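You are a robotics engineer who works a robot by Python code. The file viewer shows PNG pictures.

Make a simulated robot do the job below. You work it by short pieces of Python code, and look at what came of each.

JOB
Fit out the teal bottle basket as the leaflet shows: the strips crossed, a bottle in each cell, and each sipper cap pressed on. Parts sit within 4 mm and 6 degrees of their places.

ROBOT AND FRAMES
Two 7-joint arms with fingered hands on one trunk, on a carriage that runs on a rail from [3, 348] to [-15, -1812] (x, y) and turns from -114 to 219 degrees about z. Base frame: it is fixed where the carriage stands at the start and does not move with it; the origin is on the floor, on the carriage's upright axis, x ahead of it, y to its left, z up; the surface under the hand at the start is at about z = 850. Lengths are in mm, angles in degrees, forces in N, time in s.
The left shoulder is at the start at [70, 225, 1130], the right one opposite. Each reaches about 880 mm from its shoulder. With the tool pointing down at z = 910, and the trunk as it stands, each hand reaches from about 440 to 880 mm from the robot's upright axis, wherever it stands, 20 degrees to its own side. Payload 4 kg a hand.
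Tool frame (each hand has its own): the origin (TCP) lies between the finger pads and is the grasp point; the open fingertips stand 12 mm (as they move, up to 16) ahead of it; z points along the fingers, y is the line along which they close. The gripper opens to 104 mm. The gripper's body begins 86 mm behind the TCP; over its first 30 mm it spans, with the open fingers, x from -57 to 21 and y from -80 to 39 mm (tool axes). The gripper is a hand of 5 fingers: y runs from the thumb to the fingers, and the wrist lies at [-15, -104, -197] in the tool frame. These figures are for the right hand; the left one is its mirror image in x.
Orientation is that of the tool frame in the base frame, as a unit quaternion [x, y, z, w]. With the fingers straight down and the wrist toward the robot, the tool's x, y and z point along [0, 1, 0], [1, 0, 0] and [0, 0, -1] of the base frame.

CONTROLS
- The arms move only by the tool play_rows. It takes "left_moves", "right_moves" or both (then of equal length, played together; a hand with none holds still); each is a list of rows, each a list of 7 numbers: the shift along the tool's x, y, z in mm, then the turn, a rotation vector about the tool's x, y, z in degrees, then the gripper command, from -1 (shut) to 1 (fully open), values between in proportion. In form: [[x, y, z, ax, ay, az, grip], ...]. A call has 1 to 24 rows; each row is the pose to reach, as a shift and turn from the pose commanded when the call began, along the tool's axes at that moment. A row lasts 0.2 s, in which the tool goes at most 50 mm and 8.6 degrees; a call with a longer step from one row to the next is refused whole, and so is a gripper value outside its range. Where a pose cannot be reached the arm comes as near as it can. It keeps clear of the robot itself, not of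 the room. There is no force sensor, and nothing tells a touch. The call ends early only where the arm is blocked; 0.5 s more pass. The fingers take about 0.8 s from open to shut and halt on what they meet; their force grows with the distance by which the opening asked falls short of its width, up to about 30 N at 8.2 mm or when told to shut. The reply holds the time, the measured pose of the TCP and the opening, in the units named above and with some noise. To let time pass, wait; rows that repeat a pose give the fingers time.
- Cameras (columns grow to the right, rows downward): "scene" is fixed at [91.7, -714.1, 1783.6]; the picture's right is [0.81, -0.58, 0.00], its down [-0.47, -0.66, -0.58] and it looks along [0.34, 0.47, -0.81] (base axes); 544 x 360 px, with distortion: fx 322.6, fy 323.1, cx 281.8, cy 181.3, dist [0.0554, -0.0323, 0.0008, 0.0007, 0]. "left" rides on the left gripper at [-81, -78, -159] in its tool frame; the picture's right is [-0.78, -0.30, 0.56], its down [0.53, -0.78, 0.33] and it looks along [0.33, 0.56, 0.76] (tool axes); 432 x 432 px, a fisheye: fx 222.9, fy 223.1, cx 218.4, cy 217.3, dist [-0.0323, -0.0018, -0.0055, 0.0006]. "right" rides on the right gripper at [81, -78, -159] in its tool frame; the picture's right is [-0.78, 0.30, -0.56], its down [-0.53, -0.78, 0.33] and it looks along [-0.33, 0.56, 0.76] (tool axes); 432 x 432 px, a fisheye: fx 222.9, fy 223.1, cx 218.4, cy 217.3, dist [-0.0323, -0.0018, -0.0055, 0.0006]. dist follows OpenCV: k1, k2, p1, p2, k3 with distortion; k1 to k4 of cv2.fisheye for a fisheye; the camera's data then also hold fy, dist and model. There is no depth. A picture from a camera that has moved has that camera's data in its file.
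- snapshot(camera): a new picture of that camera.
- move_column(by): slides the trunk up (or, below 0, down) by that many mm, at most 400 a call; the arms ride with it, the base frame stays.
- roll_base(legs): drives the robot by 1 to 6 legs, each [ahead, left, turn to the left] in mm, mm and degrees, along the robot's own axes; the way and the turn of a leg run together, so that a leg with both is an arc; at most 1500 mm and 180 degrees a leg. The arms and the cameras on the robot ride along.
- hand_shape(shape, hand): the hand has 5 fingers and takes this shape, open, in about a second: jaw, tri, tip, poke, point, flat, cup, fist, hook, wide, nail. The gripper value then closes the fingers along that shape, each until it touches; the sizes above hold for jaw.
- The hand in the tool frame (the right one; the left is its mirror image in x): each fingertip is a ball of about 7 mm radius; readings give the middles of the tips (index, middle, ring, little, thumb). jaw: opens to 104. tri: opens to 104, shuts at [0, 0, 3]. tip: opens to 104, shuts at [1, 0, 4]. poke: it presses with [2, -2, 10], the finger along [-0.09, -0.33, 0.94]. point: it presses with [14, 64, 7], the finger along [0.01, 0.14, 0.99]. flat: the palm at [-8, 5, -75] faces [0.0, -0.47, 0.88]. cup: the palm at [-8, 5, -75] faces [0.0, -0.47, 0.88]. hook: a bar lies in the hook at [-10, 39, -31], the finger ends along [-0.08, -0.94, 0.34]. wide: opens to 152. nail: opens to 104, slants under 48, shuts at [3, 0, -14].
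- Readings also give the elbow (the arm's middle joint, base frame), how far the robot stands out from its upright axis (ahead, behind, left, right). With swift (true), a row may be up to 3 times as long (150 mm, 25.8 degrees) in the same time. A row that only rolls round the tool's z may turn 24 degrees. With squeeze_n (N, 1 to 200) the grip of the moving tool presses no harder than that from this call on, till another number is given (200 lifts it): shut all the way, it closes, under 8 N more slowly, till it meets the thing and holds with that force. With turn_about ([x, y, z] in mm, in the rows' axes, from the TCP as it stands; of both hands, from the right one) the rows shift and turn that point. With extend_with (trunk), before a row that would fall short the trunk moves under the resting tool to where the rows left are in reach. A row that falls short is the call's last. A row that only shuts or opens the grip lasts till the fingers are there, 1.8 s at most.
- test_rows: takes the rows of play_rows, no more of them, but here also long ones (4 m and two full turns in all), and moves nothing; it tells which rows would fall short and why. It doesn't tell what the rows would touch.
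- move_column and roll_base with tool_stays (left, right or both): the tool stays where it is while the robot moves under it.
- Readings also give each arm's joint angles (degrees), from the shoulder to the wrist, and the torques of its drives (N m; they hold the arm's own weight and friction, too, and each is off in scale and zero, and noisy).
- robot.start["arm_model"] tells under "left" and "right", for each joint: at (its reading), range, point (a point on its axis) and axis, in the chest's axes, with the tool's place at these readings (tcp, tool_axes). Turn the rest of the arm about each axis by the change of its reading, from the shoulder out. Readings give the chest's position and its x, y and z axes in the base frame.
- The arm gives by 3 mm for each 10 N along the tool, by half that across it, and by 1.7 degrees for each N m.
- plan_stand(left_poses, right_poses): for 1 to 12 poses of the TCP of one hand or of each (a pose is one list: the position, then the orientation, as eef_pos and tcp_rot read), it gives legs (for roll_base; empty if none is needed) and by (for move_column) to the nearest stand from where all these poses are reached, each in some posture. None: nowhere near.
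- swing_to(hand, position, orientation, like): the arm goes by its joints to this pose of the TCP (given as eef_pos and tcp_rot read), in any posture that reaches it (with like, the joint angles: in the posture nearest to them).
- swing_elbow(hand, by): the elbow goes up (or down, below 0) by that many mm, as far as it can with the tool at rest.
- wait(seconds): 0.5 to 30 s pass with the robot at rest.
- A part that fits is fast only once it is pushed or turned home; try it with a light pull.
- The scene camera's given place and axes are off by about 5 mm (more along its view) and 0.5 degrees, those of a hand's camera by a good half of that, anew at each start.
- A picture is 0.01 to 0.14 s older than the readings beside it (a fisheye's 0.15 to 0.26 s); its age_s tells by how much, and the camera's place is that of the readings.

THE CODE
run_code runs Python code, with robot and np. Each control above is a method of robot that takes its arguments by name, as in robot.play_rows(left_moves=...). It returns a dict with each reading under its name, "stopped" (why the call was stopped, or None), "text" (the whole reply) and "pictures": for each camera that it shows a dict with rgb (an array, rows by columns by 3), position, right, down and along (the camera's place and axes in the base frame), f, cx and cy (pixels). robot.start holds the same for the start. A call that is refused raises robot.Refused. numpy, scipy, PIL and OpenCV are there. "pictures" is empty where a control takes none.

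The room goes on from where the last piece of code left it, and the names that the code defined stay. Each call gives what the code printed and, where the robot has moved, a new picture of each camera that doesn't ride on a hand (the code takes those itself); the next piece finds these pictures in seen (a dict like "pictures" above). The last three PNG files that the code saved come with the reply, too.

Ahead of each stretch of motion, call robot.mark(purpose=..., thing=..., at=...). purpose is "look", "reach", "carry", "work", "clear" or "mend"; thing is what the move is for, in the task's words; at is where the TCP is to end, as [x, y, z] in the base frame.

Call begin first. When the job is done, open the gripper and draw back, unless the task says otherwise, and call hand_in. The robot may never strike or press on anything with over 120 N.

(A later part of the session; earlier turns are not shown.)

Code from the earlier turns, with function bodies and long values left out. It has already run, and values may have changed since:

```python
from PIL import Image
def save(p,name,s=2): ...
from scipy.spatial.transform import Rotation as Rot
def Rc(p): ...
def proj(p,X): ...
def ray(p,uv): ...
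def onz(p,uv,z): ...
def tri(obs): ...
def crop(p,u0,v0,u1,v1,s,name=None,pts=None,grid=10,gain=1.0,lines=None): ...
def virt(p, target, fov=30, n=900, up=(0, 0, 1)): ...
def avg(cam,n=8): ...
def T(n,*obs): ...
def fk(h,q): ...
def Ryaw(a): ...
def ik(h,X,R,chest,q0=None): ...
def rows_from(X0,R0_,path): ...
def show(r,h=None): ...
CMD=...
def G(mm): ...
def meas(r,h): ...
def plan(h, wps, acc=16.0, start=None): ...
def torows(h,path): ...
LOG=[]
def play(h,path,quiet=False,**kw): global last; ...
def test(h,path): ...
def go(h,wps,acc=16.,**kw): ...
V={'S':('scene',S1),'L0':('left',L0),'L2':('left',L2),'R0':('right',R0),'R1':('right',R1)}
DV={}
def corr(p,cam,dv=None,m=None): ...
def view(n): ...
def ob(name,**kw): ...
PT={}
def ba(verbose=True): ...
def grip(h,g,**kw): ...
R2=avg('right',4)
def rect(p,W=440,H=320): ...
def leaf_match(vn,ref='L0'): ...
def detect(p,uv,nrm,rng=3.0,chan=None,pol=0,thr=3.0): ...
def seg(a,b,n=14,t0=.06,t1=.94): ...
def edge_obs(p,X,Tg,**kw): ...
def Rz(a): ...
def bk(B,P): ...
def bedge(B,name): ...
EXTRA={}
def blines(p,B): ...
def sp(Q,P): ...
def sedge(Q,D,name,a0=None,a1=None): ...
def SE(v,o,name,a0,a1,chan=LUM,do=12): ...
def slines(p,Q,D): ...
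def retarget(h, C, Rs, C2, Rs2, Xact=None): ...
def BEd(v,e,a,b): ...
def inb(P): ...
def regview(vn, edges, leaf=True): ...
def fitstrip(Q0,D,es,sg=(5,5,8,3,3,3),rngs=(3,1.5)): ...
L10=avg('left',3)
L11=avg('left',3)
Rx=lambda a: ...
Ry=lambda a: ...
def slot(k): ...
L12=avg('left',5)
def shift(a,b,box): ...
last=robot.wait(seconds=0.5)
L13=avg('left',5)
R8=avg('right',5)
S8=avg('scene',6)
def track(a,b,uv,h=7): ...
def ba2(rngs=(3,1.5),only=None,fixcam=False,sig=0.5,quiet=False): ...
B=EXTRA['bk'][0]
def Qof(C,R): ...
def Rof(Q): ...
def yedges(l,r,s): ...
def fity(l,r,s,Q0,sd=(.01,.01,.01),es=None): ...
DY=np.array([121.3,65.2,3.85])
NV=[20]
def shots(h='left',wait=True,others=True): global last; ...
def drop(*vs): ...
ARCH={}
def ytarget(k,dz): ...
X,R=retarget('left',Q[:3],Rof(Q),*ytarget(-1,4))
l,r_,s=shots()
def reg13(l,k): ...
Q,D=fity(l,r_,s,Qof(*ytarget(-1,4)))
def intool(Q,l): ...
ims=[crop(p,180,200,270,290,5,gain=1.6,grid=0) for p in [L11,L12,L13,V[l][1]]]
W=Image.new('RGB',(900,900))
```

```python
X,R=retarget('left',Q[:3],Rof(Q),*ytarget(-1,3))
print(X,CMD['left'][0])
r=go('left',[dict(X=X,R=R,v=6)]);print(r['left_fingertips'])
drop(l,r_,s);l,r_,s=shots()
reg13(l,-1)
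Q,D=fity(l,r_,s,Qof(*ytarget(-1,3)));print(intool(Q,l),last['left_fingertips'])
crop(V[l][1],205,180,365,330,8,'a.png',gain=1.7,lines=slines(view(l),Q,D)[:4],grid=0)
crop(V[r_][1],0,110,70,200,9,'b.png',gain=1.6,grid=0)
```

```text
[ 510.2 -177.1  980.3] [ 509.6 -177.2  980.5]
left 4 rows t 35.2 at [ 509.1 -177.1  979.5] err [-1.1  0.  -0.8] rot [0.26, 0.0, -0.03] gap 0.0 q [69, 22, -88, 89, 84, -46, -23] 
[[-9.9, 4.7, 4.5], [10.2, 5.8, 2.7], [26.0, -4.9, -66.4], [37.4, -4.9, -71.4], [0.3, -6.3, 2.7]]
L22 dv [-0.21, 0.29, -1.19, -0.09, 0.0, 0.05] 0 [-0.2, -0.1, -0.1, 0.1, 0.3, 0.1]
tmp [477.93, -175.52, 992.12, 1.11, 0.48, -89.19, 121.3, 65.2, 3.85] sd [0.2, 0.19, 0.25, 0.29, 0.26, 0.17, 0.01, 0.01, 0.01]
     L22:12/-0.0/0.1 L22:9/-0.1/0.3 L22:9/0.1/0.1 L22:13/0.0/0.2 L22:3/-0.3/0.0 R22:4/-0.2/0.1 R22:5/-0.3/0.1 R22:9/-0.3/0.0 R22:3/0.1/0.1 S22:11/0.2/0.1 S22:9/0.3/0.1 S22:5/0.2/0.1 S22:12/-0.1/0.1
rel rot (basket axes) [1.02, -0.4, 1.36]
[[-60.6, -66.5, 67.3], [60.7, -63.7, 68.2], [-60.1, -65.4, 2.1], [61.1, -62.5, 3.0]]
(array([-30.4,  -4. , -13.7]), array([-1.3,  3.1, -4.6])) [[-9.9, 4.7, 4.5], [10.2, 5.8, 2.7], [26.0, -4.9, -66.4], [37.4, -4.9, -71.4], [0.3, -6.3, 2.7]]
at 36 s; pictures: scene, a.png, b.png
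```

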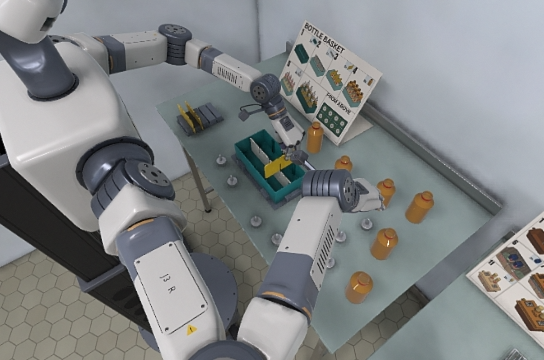

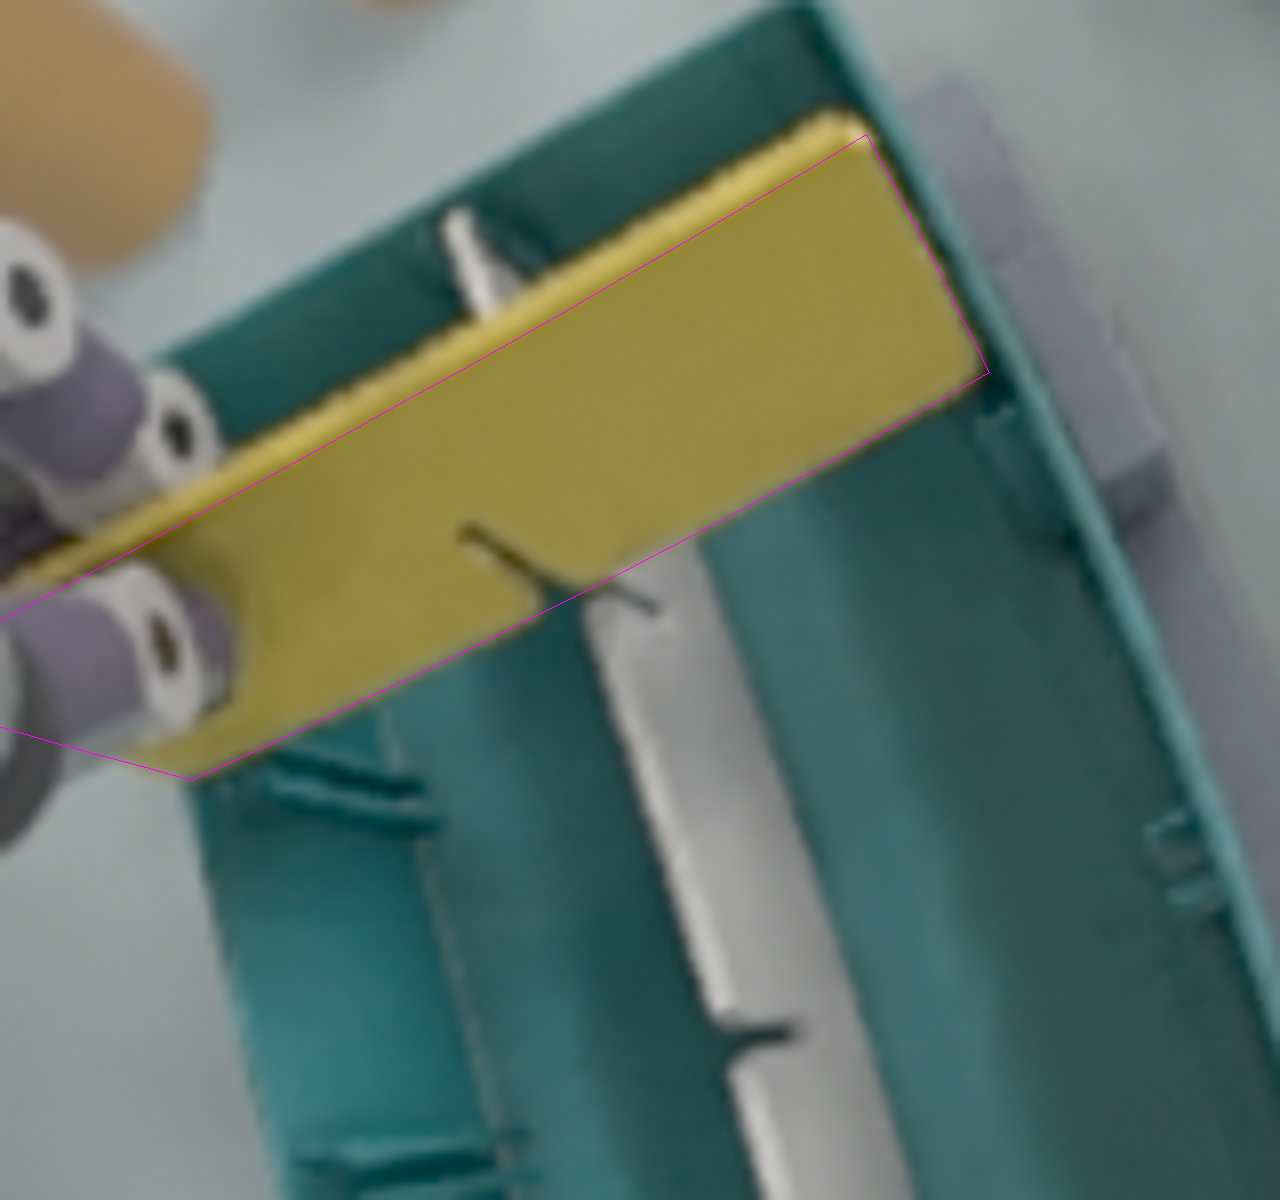

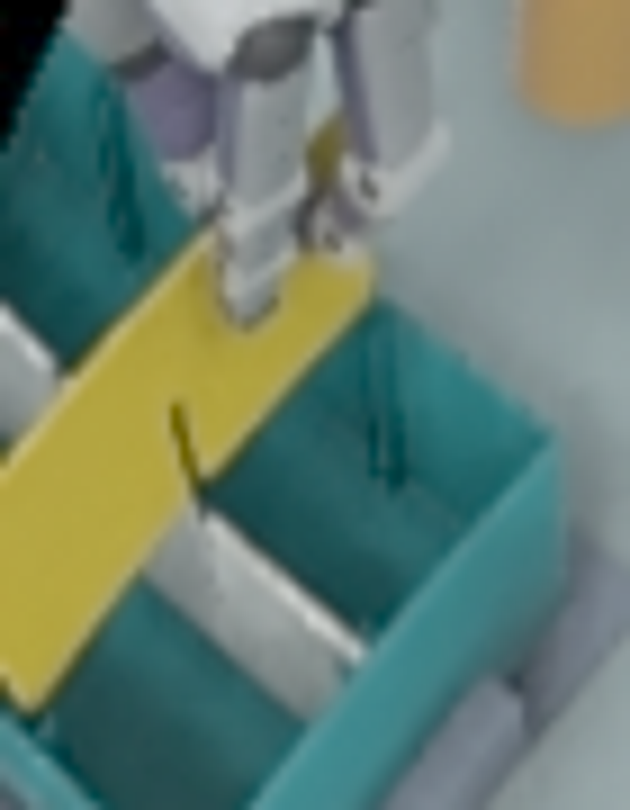

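```python
C,Rt=ytarget(-1,1.5)
X,R=retarget('left',Q[:3],Rof(Q),C,Rt@Rz(0.3))
r=go('left',[dict(X=X,R=R,v=5),dict(X=X-[0,0,24],v=6)]);print(r['left_fingertips'])
drop(l,r_,s);l,r_,s=shots()
reg13(l,-1)
Q,D=fity(l,r_,s,Qof(*ytarget(-1,-22)),es=[(l,'top_F',-55,8),(l,'bot_N',-48,-12),(l,'bot_N',14,48),(l,'R_N',6,35),(r_,'top_N',-20,8),(r_,'bot_F',14,48),(r_,'bot_F',-48,-25),(s,'top_N',-55,5),(s,'R_N',8,35)]);print(intool(Q,l),last['left_fingertips'])
crop(V[l][1],205,180,365,330,8,'a.png',gain=1.7,grid=0)
crop(V[r_][1],0,110,70,200,9,'b.png',gain=1.6,grid=0)
```

```text
left 6 rows t 37.3 at [ 509.6 -176.4  955.4] err [-0.4  0.8  0.3] rot [-0.22, -0.04, -0.27] gap 0.0 q [66, 21, -88, 86, 86, -44, -29] 
[[-8.7, 4.7, 5.2], [10.2, 5.8, 2.7], [26.0, -4.9, -66.4], [37.4, -4.9, -71.4], [0.3, -6.3, 2.7]]
L23 dv [0.69, 0.33, -2.14, -0.2, 0.07, 0.02] 0 [-0.1, -0.1, 0.6, 0.7, -0.2]
tmp [477.78, -174.65, 966.8, -0.37, 0.38, -90.27, 121.3, 65.2, 3.85] sd [0.22, 0.22, 0.31, 0.42, 0.4, 0.27, 0.01, 0.01, 0.01]
     L23:12/-0.1/0.1 L23:7/0.1/0.1 L23:6/0.1/0.1 L23:7/0.0/0.1 R23:4/-0.2/0.2 R23:6/-0.1/0.1 R23:4/-0.5/0.0 S23:12/0.4/0.1 S23:6/0.1/0.1
rel rot (basket axes) [0.01, 0.48, 0.28]
[[-60.7, -64.5, 42.9], [60.6, -63.9, 41.9], [-61.3, -64.5, -22.3], [60.0, -63.9, -23.3]]
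(array([-31.4,  -3.2, -12. ]), array([-1.7,  3.3, -4.5])) [[-8.7, 4.7, 5.2], [10.2, 5.8, 2.7], [26.0, -4.9, -66.4], [37.4, -4.9, -71.4], [0.3, -6.3, 2.7]]
at 38 s; pictures: scene, a.png, b.png
```

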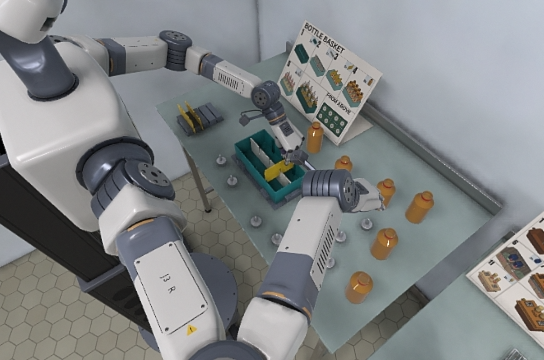

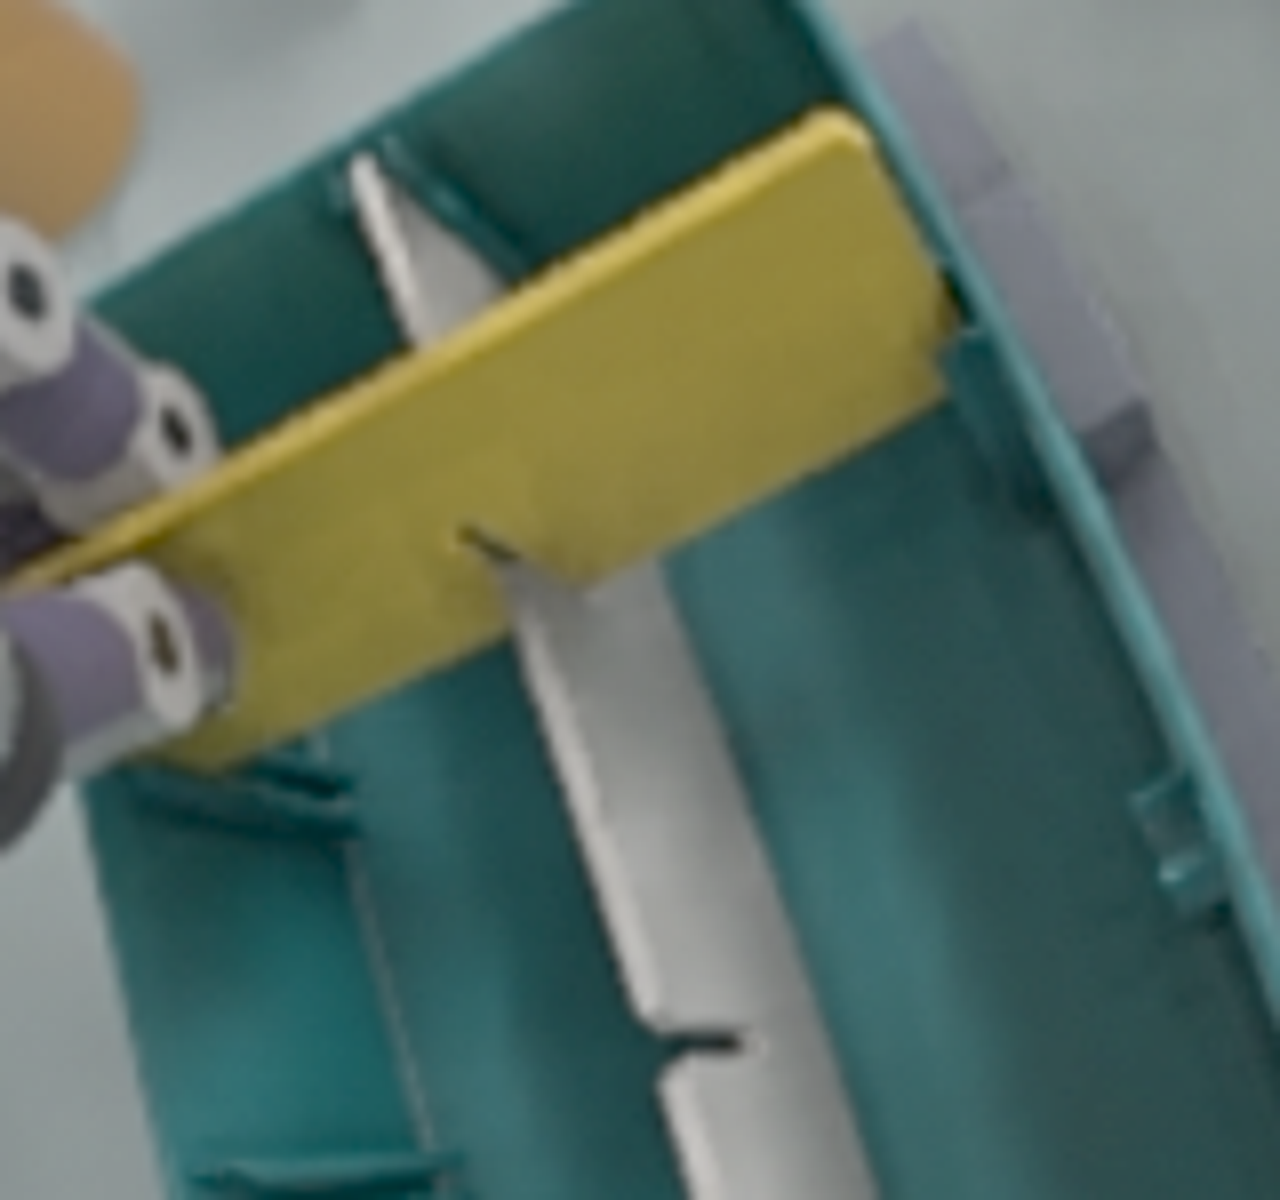

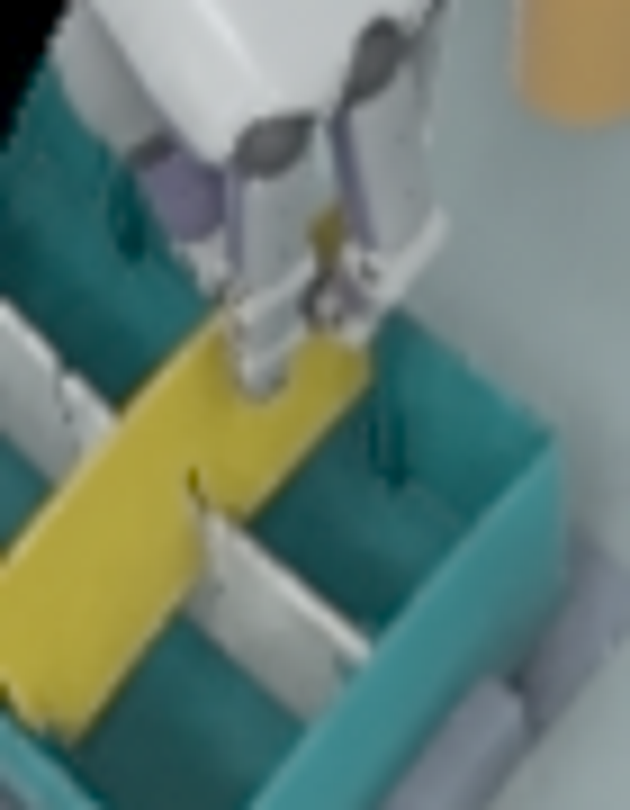

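```python
X=CMD['left'][0]
r=go('left',[dict(X=X-[0,0,38],v=9),dict(X=X-[0,0,49],v=4)]);print(r['left_fingertips'],r['left_joint torques'])
drop(l,r_,s);l,r_,s=shots()
print(meas(last,'left')[0]-CMD['left'][0])
regview(l,[('top_F',.03,.6),('top_R',.1,.4),('top_R',.6,.9),('in_N',.3,.45),('in_N',.55,.7),('in_N',.8,.95)],leaf=False)
def ylow(l,r_,s): return [(l,'top_F',-52,-8),(l,'bot_N',-48,-20),(l,'bot_N',14,45),(r_,'top_N',-50,-8),(r_,'bot_F',25,48),(s,'top_N',-52,-8)]
Q,D=fity(l,r_,s,Qof(*ytarget(-1,-68)),es=ylow(l,r_,s))
crop(V[l][1],190,130,365,330,6,'a.png',gain=1.7,grid=0)
crop(V[r_][1],0,110,80,225,9,'b.png',gain=1.6,grid=0)
```

```text
left 8 rows t 39.8 at [ 510.6 -177.   909. ] err [0.6 0.2 2.9] rot [-0.22, -0.04, -0.27] gap 0.0 q [62, 20, -89, 80, 86, -41, -34] 
[[-8.7, 4.7, 5.2], [10.0, 6.1, 3.7], [26.0, -4.9, -66.4], [37.4, -4.9, -71.4], [-0.7, -6.9, 3.6]] [16.69, 0.19, 4.33, 1.84, 0.11, 0.3, 0.1]
[0.6 0.2 3. ]
L24 dv [0.37, 0.1, -2.02, -0.12, 0.03, 0.01] 0 [-0.2, -0.0, -0.3, 0.4, 0.5, -0.5]
tmp [477.86, -175.82, 921.12, 0.32, 0.66, -90.55, 121.3, 65.2, 3.85] sd [5.0, 0.29, 0.49, 0.68, 0.7, 0.42, 0.01, 0.01, 0.01]
     L24:8/0.0/0.1 L24:5/-0.0/0.1 L24:4/0.1/0.4 R24:8/-0.2/0.0 R24:2/0.2/0.1 S24:8/0.2/0.5
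rel rot (basket axes) [0.62, 0.22, 0.0]
[[-60.7, -65.4, -3.0], [60.6, -65.4, -3.5], [-60.9, -64.7, -68.2], [60.4, -64.7, -68.7]]
at 40 s; pictures: scene, a.png, b.png
```

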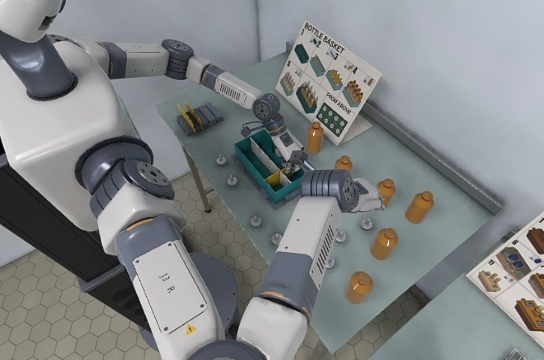

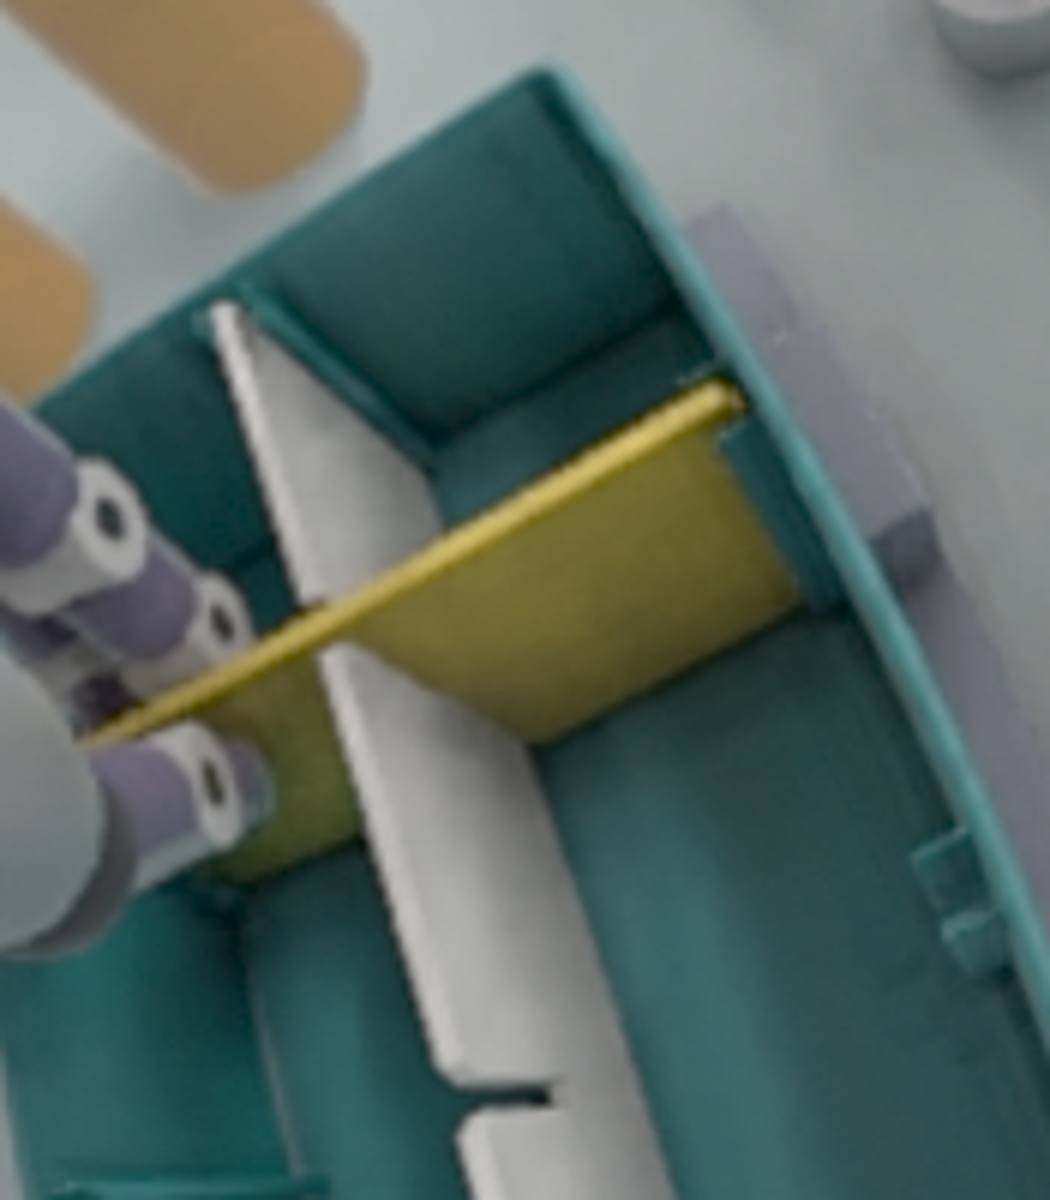

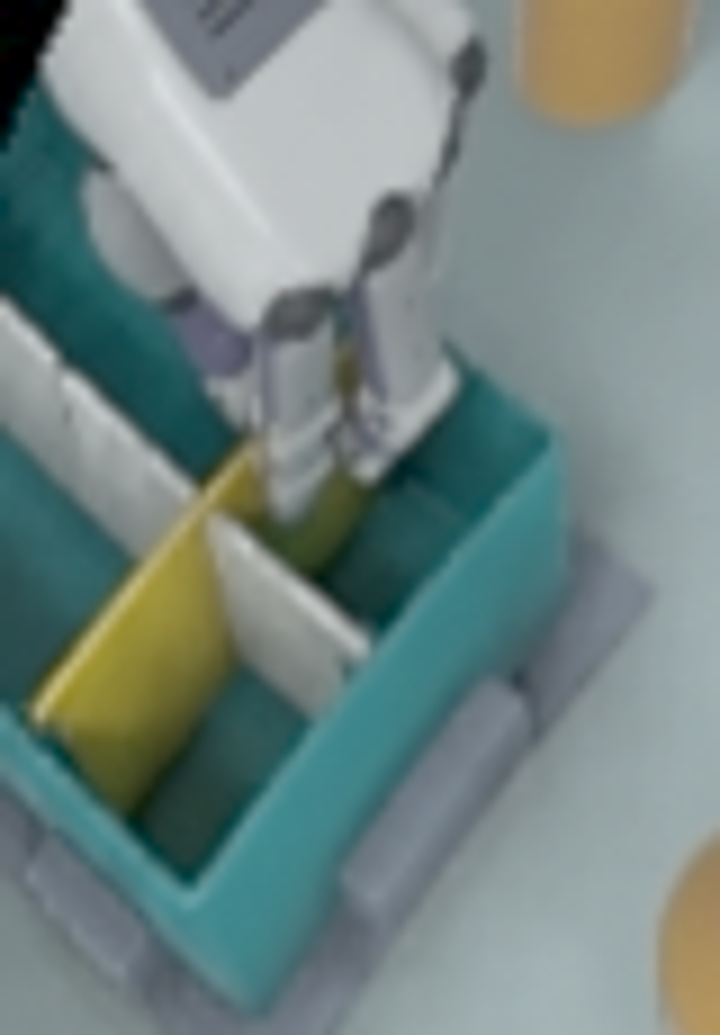

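```python
drop(l,r_,s)
for n in ['gs2','y1L','y1R','y2L','y2R','y3L','y3R']: print(n,PT[n])
def release_strip(nextthing,Xg):
    X,R,_=CMD['left'];g=G(16)
    robot.mark(purpose='clear',thing='cross strip',at=[float(X[0]),float(X[1]),975])
    play('left',[(X+[0,0,2.5],R,g)])
    X=CMD['left'][0];Xg=np.array(Xg,float)
    robot.mark(purpose='reach',thing=nextthing,at=Xg.tolist())
    path=plan('left',[dict(X=X+[0,0,30],v=20),dict(X=X+[0,6,80],v=35,b=25),dict(X=Xg+[0,0,75],R=Ryaw(-0.6),b=35),dict(X=Xg+[0,0,28],v=25),dict(X=Xg,v=11)])
    print(len(path),test('left',path))
    return play('left',path)
x2=(PT['y2L'][0]*.75+PT['y2R'][0]*.25)
r=release_strip('second cross strip',(x2+0.7,299.5,909));print(r['left_fingertips'])
p=avg('left',3);crop(p,130,170,400,400,4,'a.png',gain=1.3,grid=20)
```

```text
gs2 [448.9 267.8 923.6]
y1L [414.9 325.5 928.3]
y1R [414.1 208.8 924.5]
y2L [381.8 327.8 924.6]
y2R [381.  209.4 924.5]
y3L [347.7 328.4 924.1]
y3R [345.9 208.9 924.3]
left 1 rows t 41.0 at [ 510.4 -176.9  908.9] err [0.4 0.3 0.3] rot [-0.11, -0.04, -0.15] gap 3.3 q [62, 20, -89, 80, 86, -41, -34] 
20 every row is in reach
left 20 rows t 45.5 at [383.1 299.8 910.4] err [0.8 0.3 1.4] rot [-0.16, 0.33, -0.05] gap 18.4 q [42, 90, -89, 119, 13, -29, 78] 
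[[-9.1, 15.5, 4.6], [9.3, 14.9, 3.8], [24.9, -8.0, -56.6], [36.9, -6.7, -61.9], [0.5, -16.1, 3.1]]
at 46 s; pictures: scene, a.png
```

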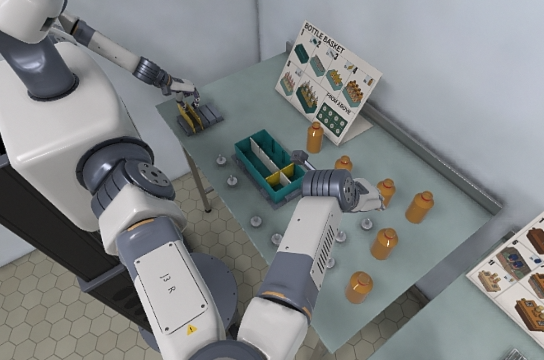

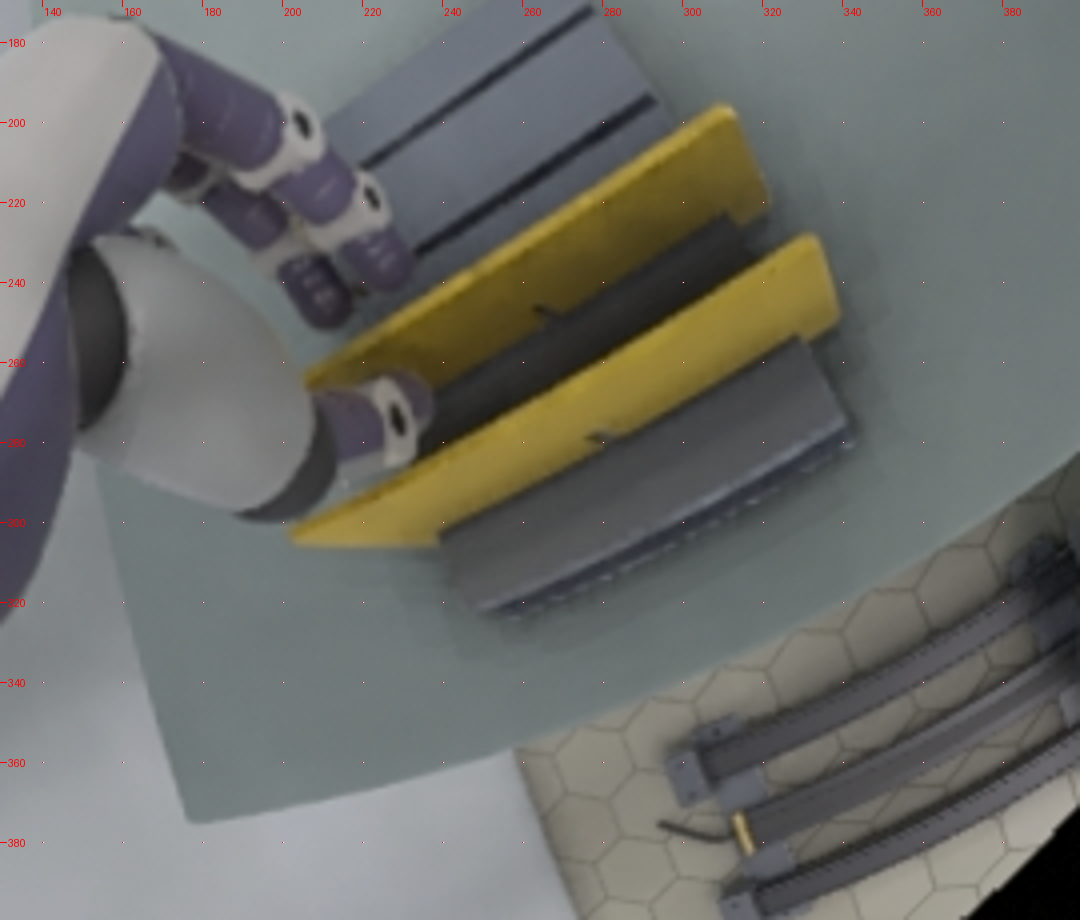

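```python
w=corr(p,'left')
print(onz(w,[(309,195),(230,246.5),(333,227.8),(202,304.3)],922))
w=corr(L10,'left');print(onz(w,[(305,185),(230,236),(332,224.5),(200.5,302),(355.5,262),(211,336)],922))
crop(p,190,185,350,320,8,'a.png',gain=1.3)
```

```text
[[377.4 211.  922. ]
 [378.3 284.9 922. ]
 [346.1 209.8 922. ]
 [345.8 327.6 922. ]]
[[413.8 209.4 922. ]
 [414.2 282.1 922. ]
 [375.8 209.6 922. ]
 [376.  329.4 922. ]
 [344.9 209.1 922. ]
 [345.3 330.  922. ]]
at 46 s; pictures: a.png
```

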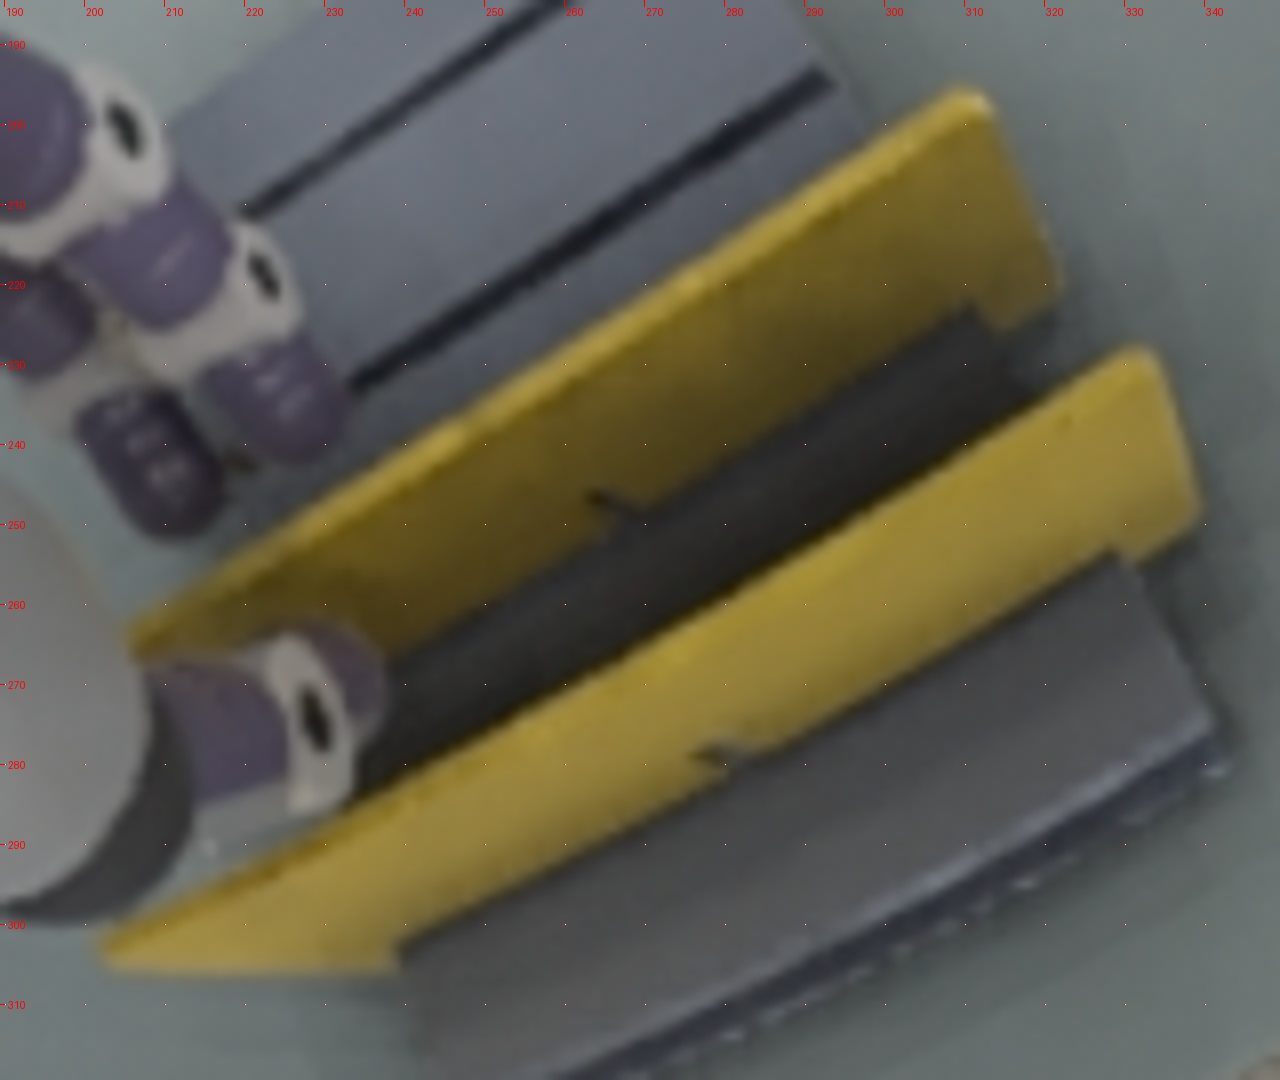

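```python
r=grip('left',-1,squeeze_n=16);print(r['left_fingertips'])
def carry_strip(k,name):
    C=slot(k);Xh=np.array([C[0]+31,C[1]-1,988.])
    robot.mark(purpose='carry',thing=name,at=[float(Xh[0]),float(Xh[1]),909])
    X=CMD['left'][0]
    path=plan('left',[dict(X=X+[0,0,40],v=18),dict(X=X+[3,0,100],v=35,b=25),dict(X=Xh+[0,0,14],R=Ryaw(-89.5),v=44,b=12),dict(X=Xh,v=12)],acc=10)
    print(len(path),test('left',path))
    r=play('left',path);print(r['left_fingertips'])
carry_strip(0,'second cross strip')
l,r_,s=shots()
save(V[l][1],'a.png',2);crop(V[r_][1],0,70,100,245,6,'b.png',gain=1.6);crop(V[s][1],220,105,325,215,8,'c.png',gain=1.4)
```

```text
left 1 rows t 46.9 at [384.3 300.  909.8] err [2.  0.5 0.8] rot [-0.16, 0.33, -0.05] gap 1.1 q [42, 90, -89, 120, 13, -29, 78] 
[[-8.6, 5.5, 4.7], [8.9, 6.3, 3.2], [25.0, -6.9, -58.0], [36.3, -8.1, -63.6], [-0.3, -7.5, 2.3]]
19 every row is in reach
left 19 rows t 51.1 at [ 510.8 -111.4  986.9] err [ 1.3  0.  -1.1] rot [-0.11, -0.12, -0.16] gap 0.5 q [66, 29, -81, 91, 90, -56, -36] 
[[-9.0, 4.6, 3.7], [8.9, 6.3, 3.2], [25.6, -4.1, -66.1], [36.6, -5.9, -70.7], [-0.3, -7.5, 2.3]]
at 52 s; pictures: scene, a.png, b.png, c.png
```

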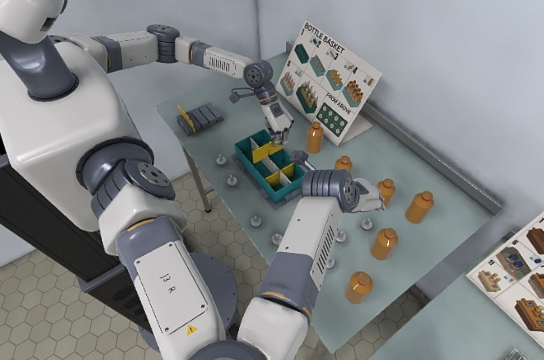

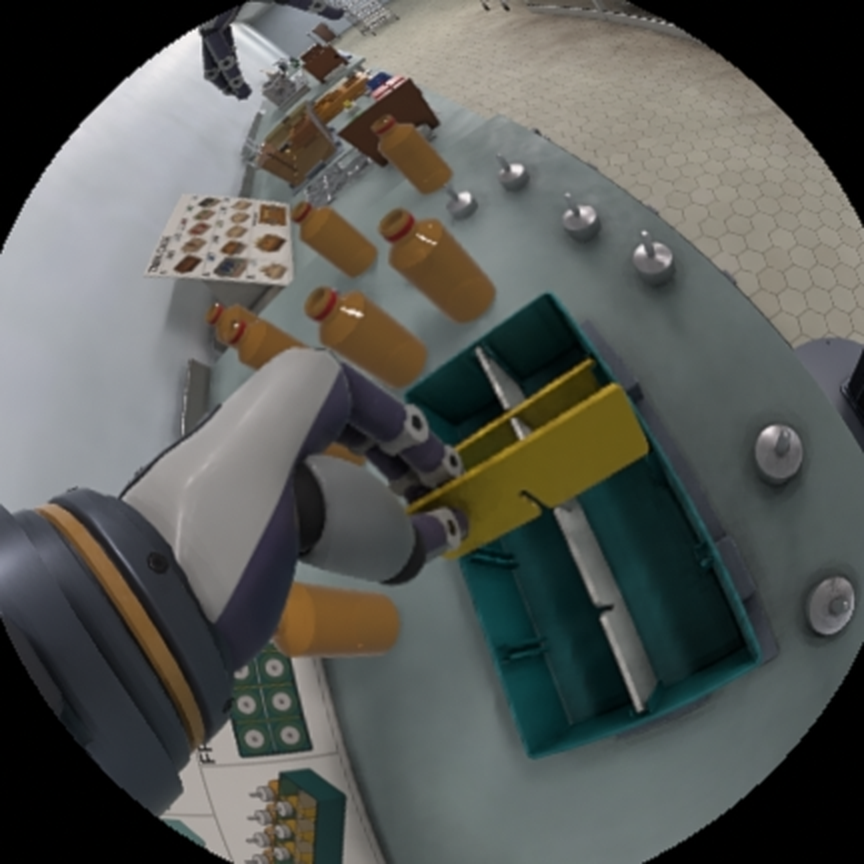

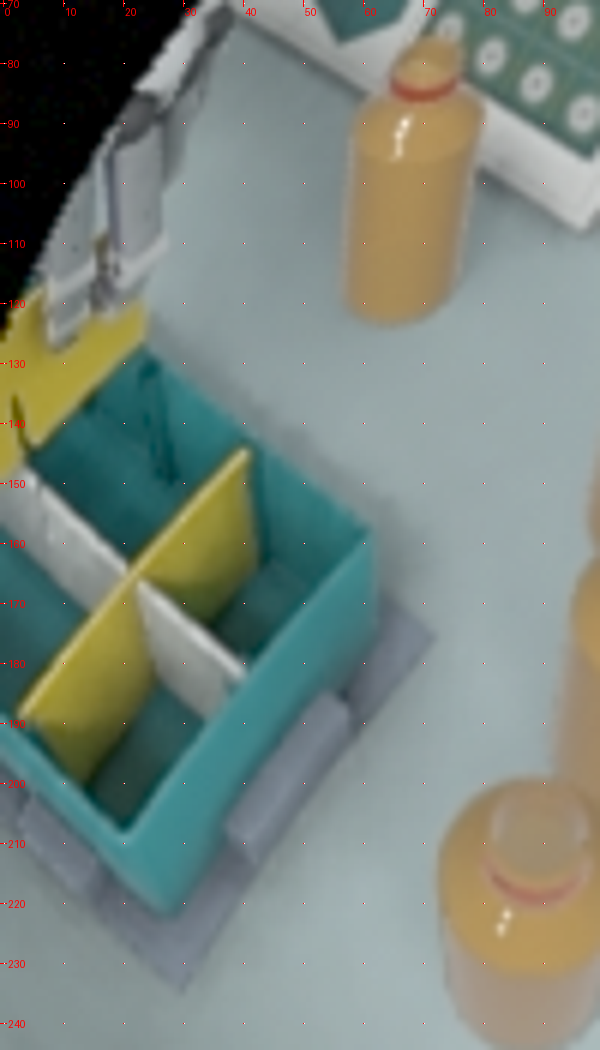

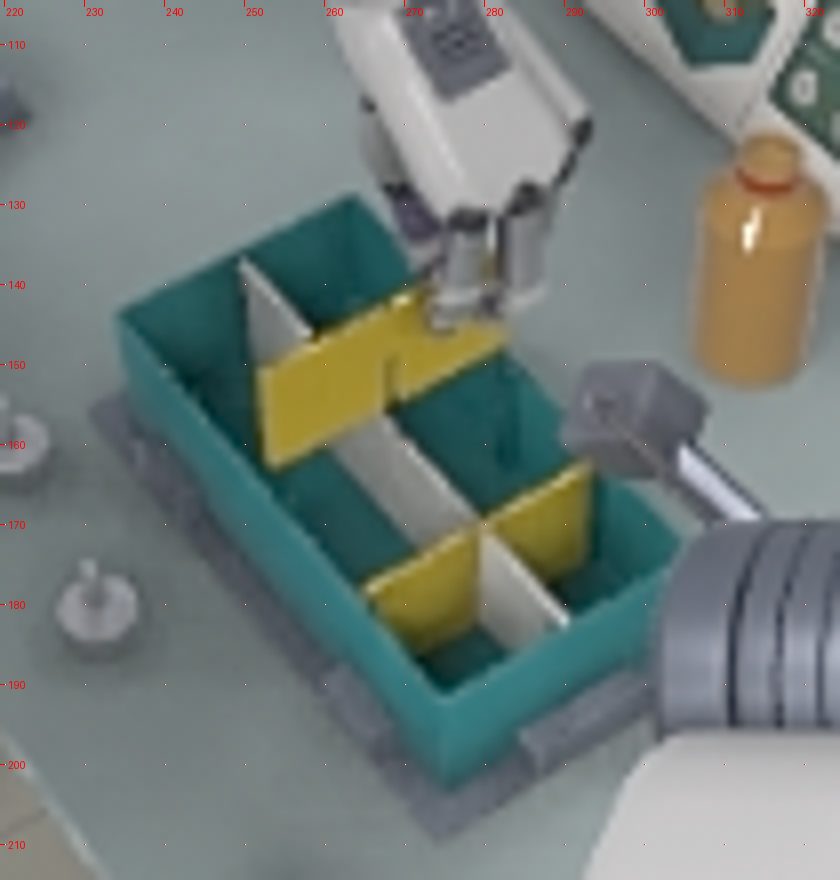

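```python
def regk(l,k):
    a={0:.47,1:.2}[k]
    regview(l,[('top_F',.03,a),('top_L',.05,.4),('top_L',.6,.95),('top_R',.1,.4),('top_R',.6,.9),('in_N',.03,.2),('in_N',.8,.97)]+([('in_N',.3,.42)] if k==0 else [('in_N',.55,.7)]),leaf=False)
regk(l,0)
es=[(l,'top_F',-55,8),(l,'bot_N',-55,-12),(l,'bot_N',8,55),(l,'R_N',6,58),(l,'L_N',52,60),(r_,'bot_F',15,55),(r_,'L_F',45,58),(s,'top_N',-55,5),(s,'bot_F',-55,-15),(s,'bot_F',8,55),(s,'R_N',8,56)]
Q,D=fity(l,r_,s,Qof([479,-109,1000],Rz(-91)),es=es);print(intool(Q,l))
crop(V[l][1],205,180,365,330,6,'a.png',gain=1.5,lines=slines(view(l),Q,D),grid=0)
crop(V[s][1],240,125,305,185,12,'c.png',gain=1.2,lines=slines(view(s),Q,D),grid=0)
```

```text
L25 dv [0.58, 0.79, -0.47, -0.06, 0.1, 0.02] 0 [0.1, -0.1, -0.1, 0.0, -0.2, -0.2, 0.3, 0.0]
tmp [479.13, -109.5, 1000.21, 3.19, 2.28, -91.5, 121.3, 65.2, 3.85] sd [0.27, 0.21, 0.3, 0.32, 0.29, 0.19, 0.01, 0.01, 0.01]
     L25:12/-0.0/0.1 L25:8/-0.0/0.1 L25:9/0.0/0.2 L25:11/-0.1/0.2 L25:3/-0.1/0.1 R25:8/-0.4/0.1 R25:3/-0.1/0.1 S25:12/0.0/0.2 S25:8/0.1/0.1 S25:9/0.2/0.0 S25:12/-0.4/0.1
rel rot (basket axes) [3.48, -0.56, -0.98]
[[-60.0, 2.0, 75.3], [61.3, -0.1, 76.4], [-59.3, 5.9, 10.2], [61.9, 3.8, 11.3]]
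(array([-31.4,  -2.3, -13.6]), array([ 0.5,  3.6, -2. ]))
at 52 s; pictures: a.png, c.png
```

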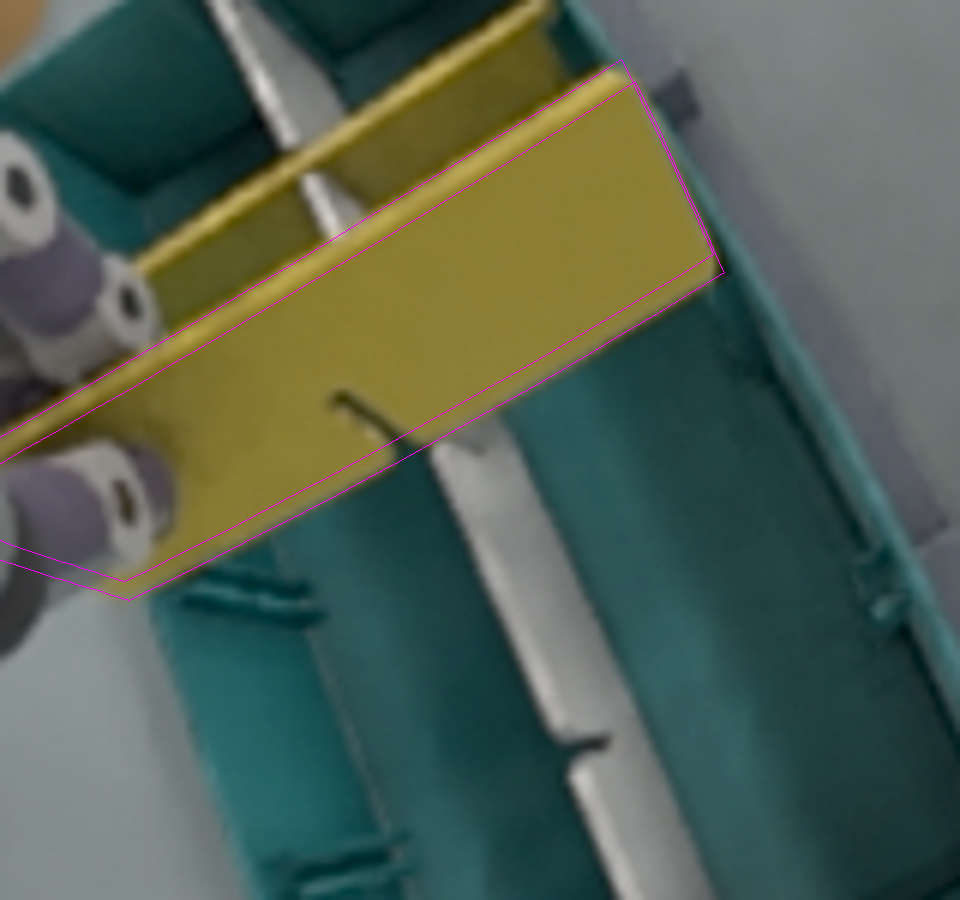

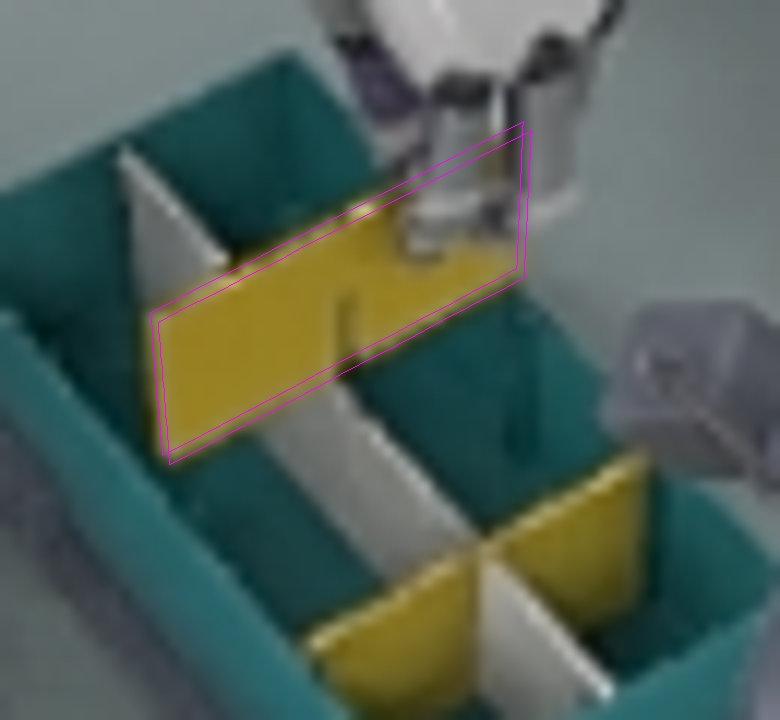

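```python
X,R=retarget('left',Q[:3],Rof(Q),*ytarget(0,2.5))
r=go('left',[dict(X=X,R=R,v=8)]);print(r['left_fingertips'])
drop(l,r_,s);l,r_,s=shots()
regk(l,0)
def esk(l,r_,s,k): return [(l,'top_F',-55,8),(l,'bot_N',-55,-12),(l,'bot_N',8,55),(l,'R_N',6,58),(l,'L_N',52,60),(s,'top_N',-55,5),(s,'bot_F',-55,-15),(s,'bot_F',8,55),(s,'R_N',8,56)]+([(r_,'bot_F',15,55),(r_,'L_F',45,58)] if k==0 else [])
Q,D=fity(l,r_,s,Qof(*ytarget(0,2.5)),es=esk(l,r_,s,0));print(intool(Q,l))
crop(V[l][1],205,180,365,330,6,'a.png',gain=1.7,grid=0)
```

```text
left 3 rows t 52.6 at [ 509.3 -113.   979.2] err [ 0.6 -0.3 -0.5] rot [0.03, -0.04, -0.1] gap 0.5 q [63, 30, -79, 90, 91, -53, -39] 
[[-9.0, 4.6, 3.7], [8.9, 6.3, 3.2], [25.6, -4.1, -66.1], [36.6, -5.9, -70.7], [-0.3, -7.5, 2.3]]
L26 dv [0.3, 1.5, -1.01, -0.05, 0.09, 0.04] 0 [0.1, -0.1, -0.1, 0.1, -0.1, -0.2, 0.5, -0.2]
tmp [478.05, -110.04, 992.96, 0.19, 0.21, -90.78, 121.3, 65.2, 3.85] sd [0.25, 0.22, 0.29, 0.3, 0.27, 0.19, 0.01, 0.01, 0.01]
     L26:12/-0.0/0.1 L26:8/-0.0/0.2 L26:9/0.1/0.2 L26:10/-0.0/0.3 L26:3/-0.1/0.1 S26:12/0.1/0.1 S26:8/0.1/0.1 S26:9/0.1/0.1 S26:12/-0.3/0.1 R26:8/-0.5/0.0 R26:3/0.3/0.1
rel rot (basket axes) [0.25, 0.01, -0.22]
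[[-61.1, 0.6, 68.6], [60.2, 0.1, 68.6], [-61.1, 0.9, 3.4], [60.2, 0.4, 3.4]]
(array([-31.2,  -2.7, -13.6]), array([ 0.5,  3.7, -2.1]))
at 53 s; pictures: scene, a.png
```

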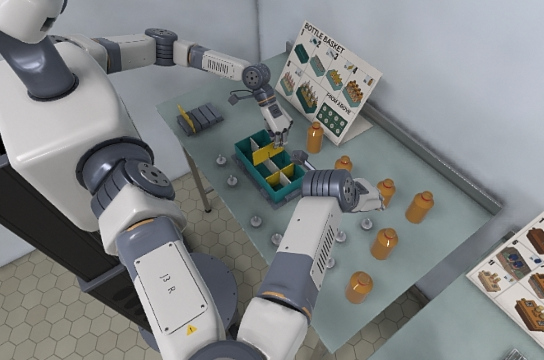

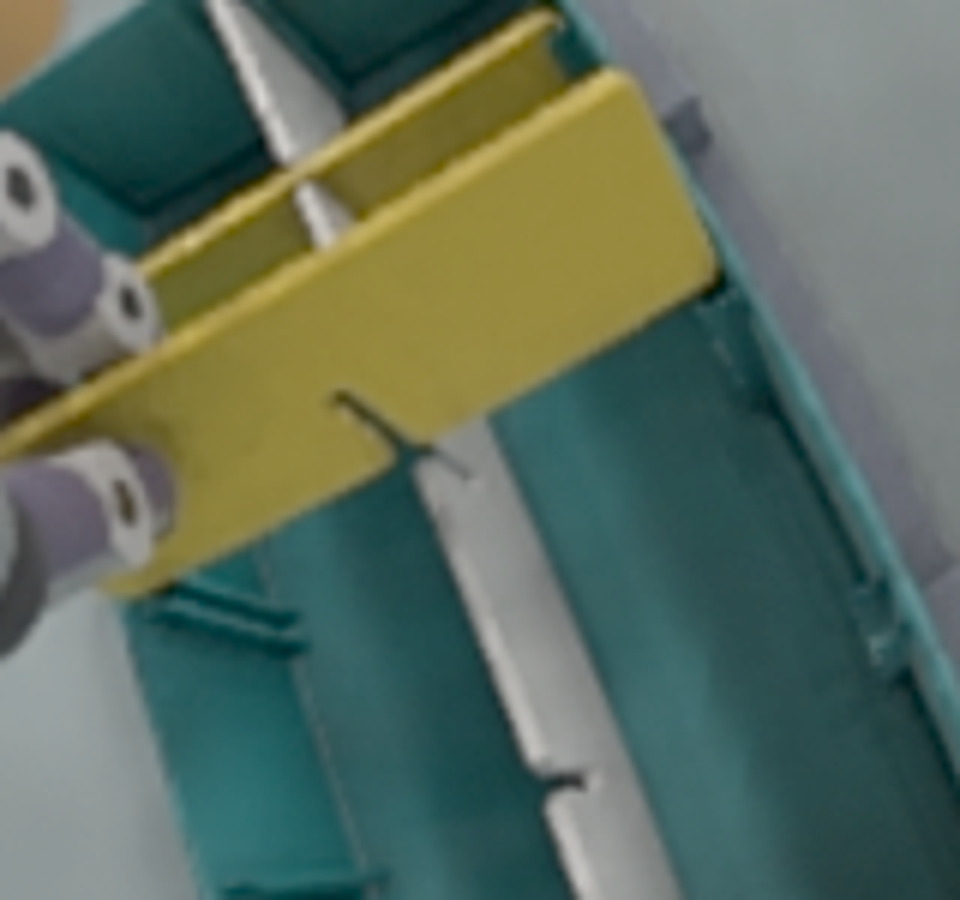

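```python
def insert_y(k,Q):
    dz=Q[2]-(B[3]-3)
    X,R=retarget('left',Q[:3],Rof(Q),slot(k)+[-0.3,-0.2,Q[2]-B[3]-3],Rz(B[2]-90))
    r=go('left',[dict(X=X,R=R,v=4),dict(X=X-[0,0,18],v=6),dict(X=X-[0,0,dz-10],v=11),dict(X=X-[0,0,dz-3+3.5],v=4)]);print(r['left_fingertips'],r['left_joint torques'])
insert_y(0,Q)
drop(l,r_,s);l,r_,s=shots()
print(meas(last,'left')[0]-CMD['left'][0])
regview(l,[('top_F',.03,.4),('top_R',.1,.4),('top_R',.6,.9),('in_N',.03,.2),('in_N',.3,.42),('in_N',.8,.95)],leaf=False)
Q,D=fity(l,r_,s,Qof(*ytarget(0,-68)),es=ylow(l,r_,s))
crop(V[l][1],190,130,365,330,6,'a.png',gain=1.7,grid=0)
crop(V[r_][1],0,110,80,225,9,'b.png',gain=1.6,grid=0)
```

```text
left 11 rows t 55.5 at [ 508.8 -112.4  908. ] err [-0.1  0.8  3.4] rot [-0.41, 0.09, 0.02] gap 0.5 q [57, 27, -81, 82, 91, -48, -46] 
[[-9.0, 4.6, 3.7], [8.9, 6.3, 3.2], [25.6, -4.1, -66.1], [36.6, -5.9, -70.7], [-0.3, -7.5, 2.3]] [15.89, 1.49, 4.25, 1.74, 0.13, 0.3, -0.01]
[0.  0.7 3.4]
L27 dv [0.25, 0.98, 0.61, -0.03, 0.04, 0.03] 0 [0.1, -0.1, -0.0, -0.2, -0.0, 0.1]
tmp [477.37, -115.57, 916.44, -8.12, 8.29, -96.73, 121.3, 65.2, 3.85] sd [5.02, 0.73, 1.11, 0.78, 0.78, 0.53, 0.01, 0.01, 0.01]
     L27:8/-0.0/0.1 L27:4/0.1/0.4 L27:1/-0.3/0.0 R27:1/0.2/0.0 R27:2/-0.4/0.3 S27:8/0.0/0.4
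rel rot (basket axes) [0.06, 10.28, -6.45]
[[-60.4, 1.6, 2.8], [58.2, -11.9, -18.7], [-72.0, 2.3, -61.3], [46.6, -11.2, -82.9]]
at 56 s; pictures: scene, a.png, b.png
```

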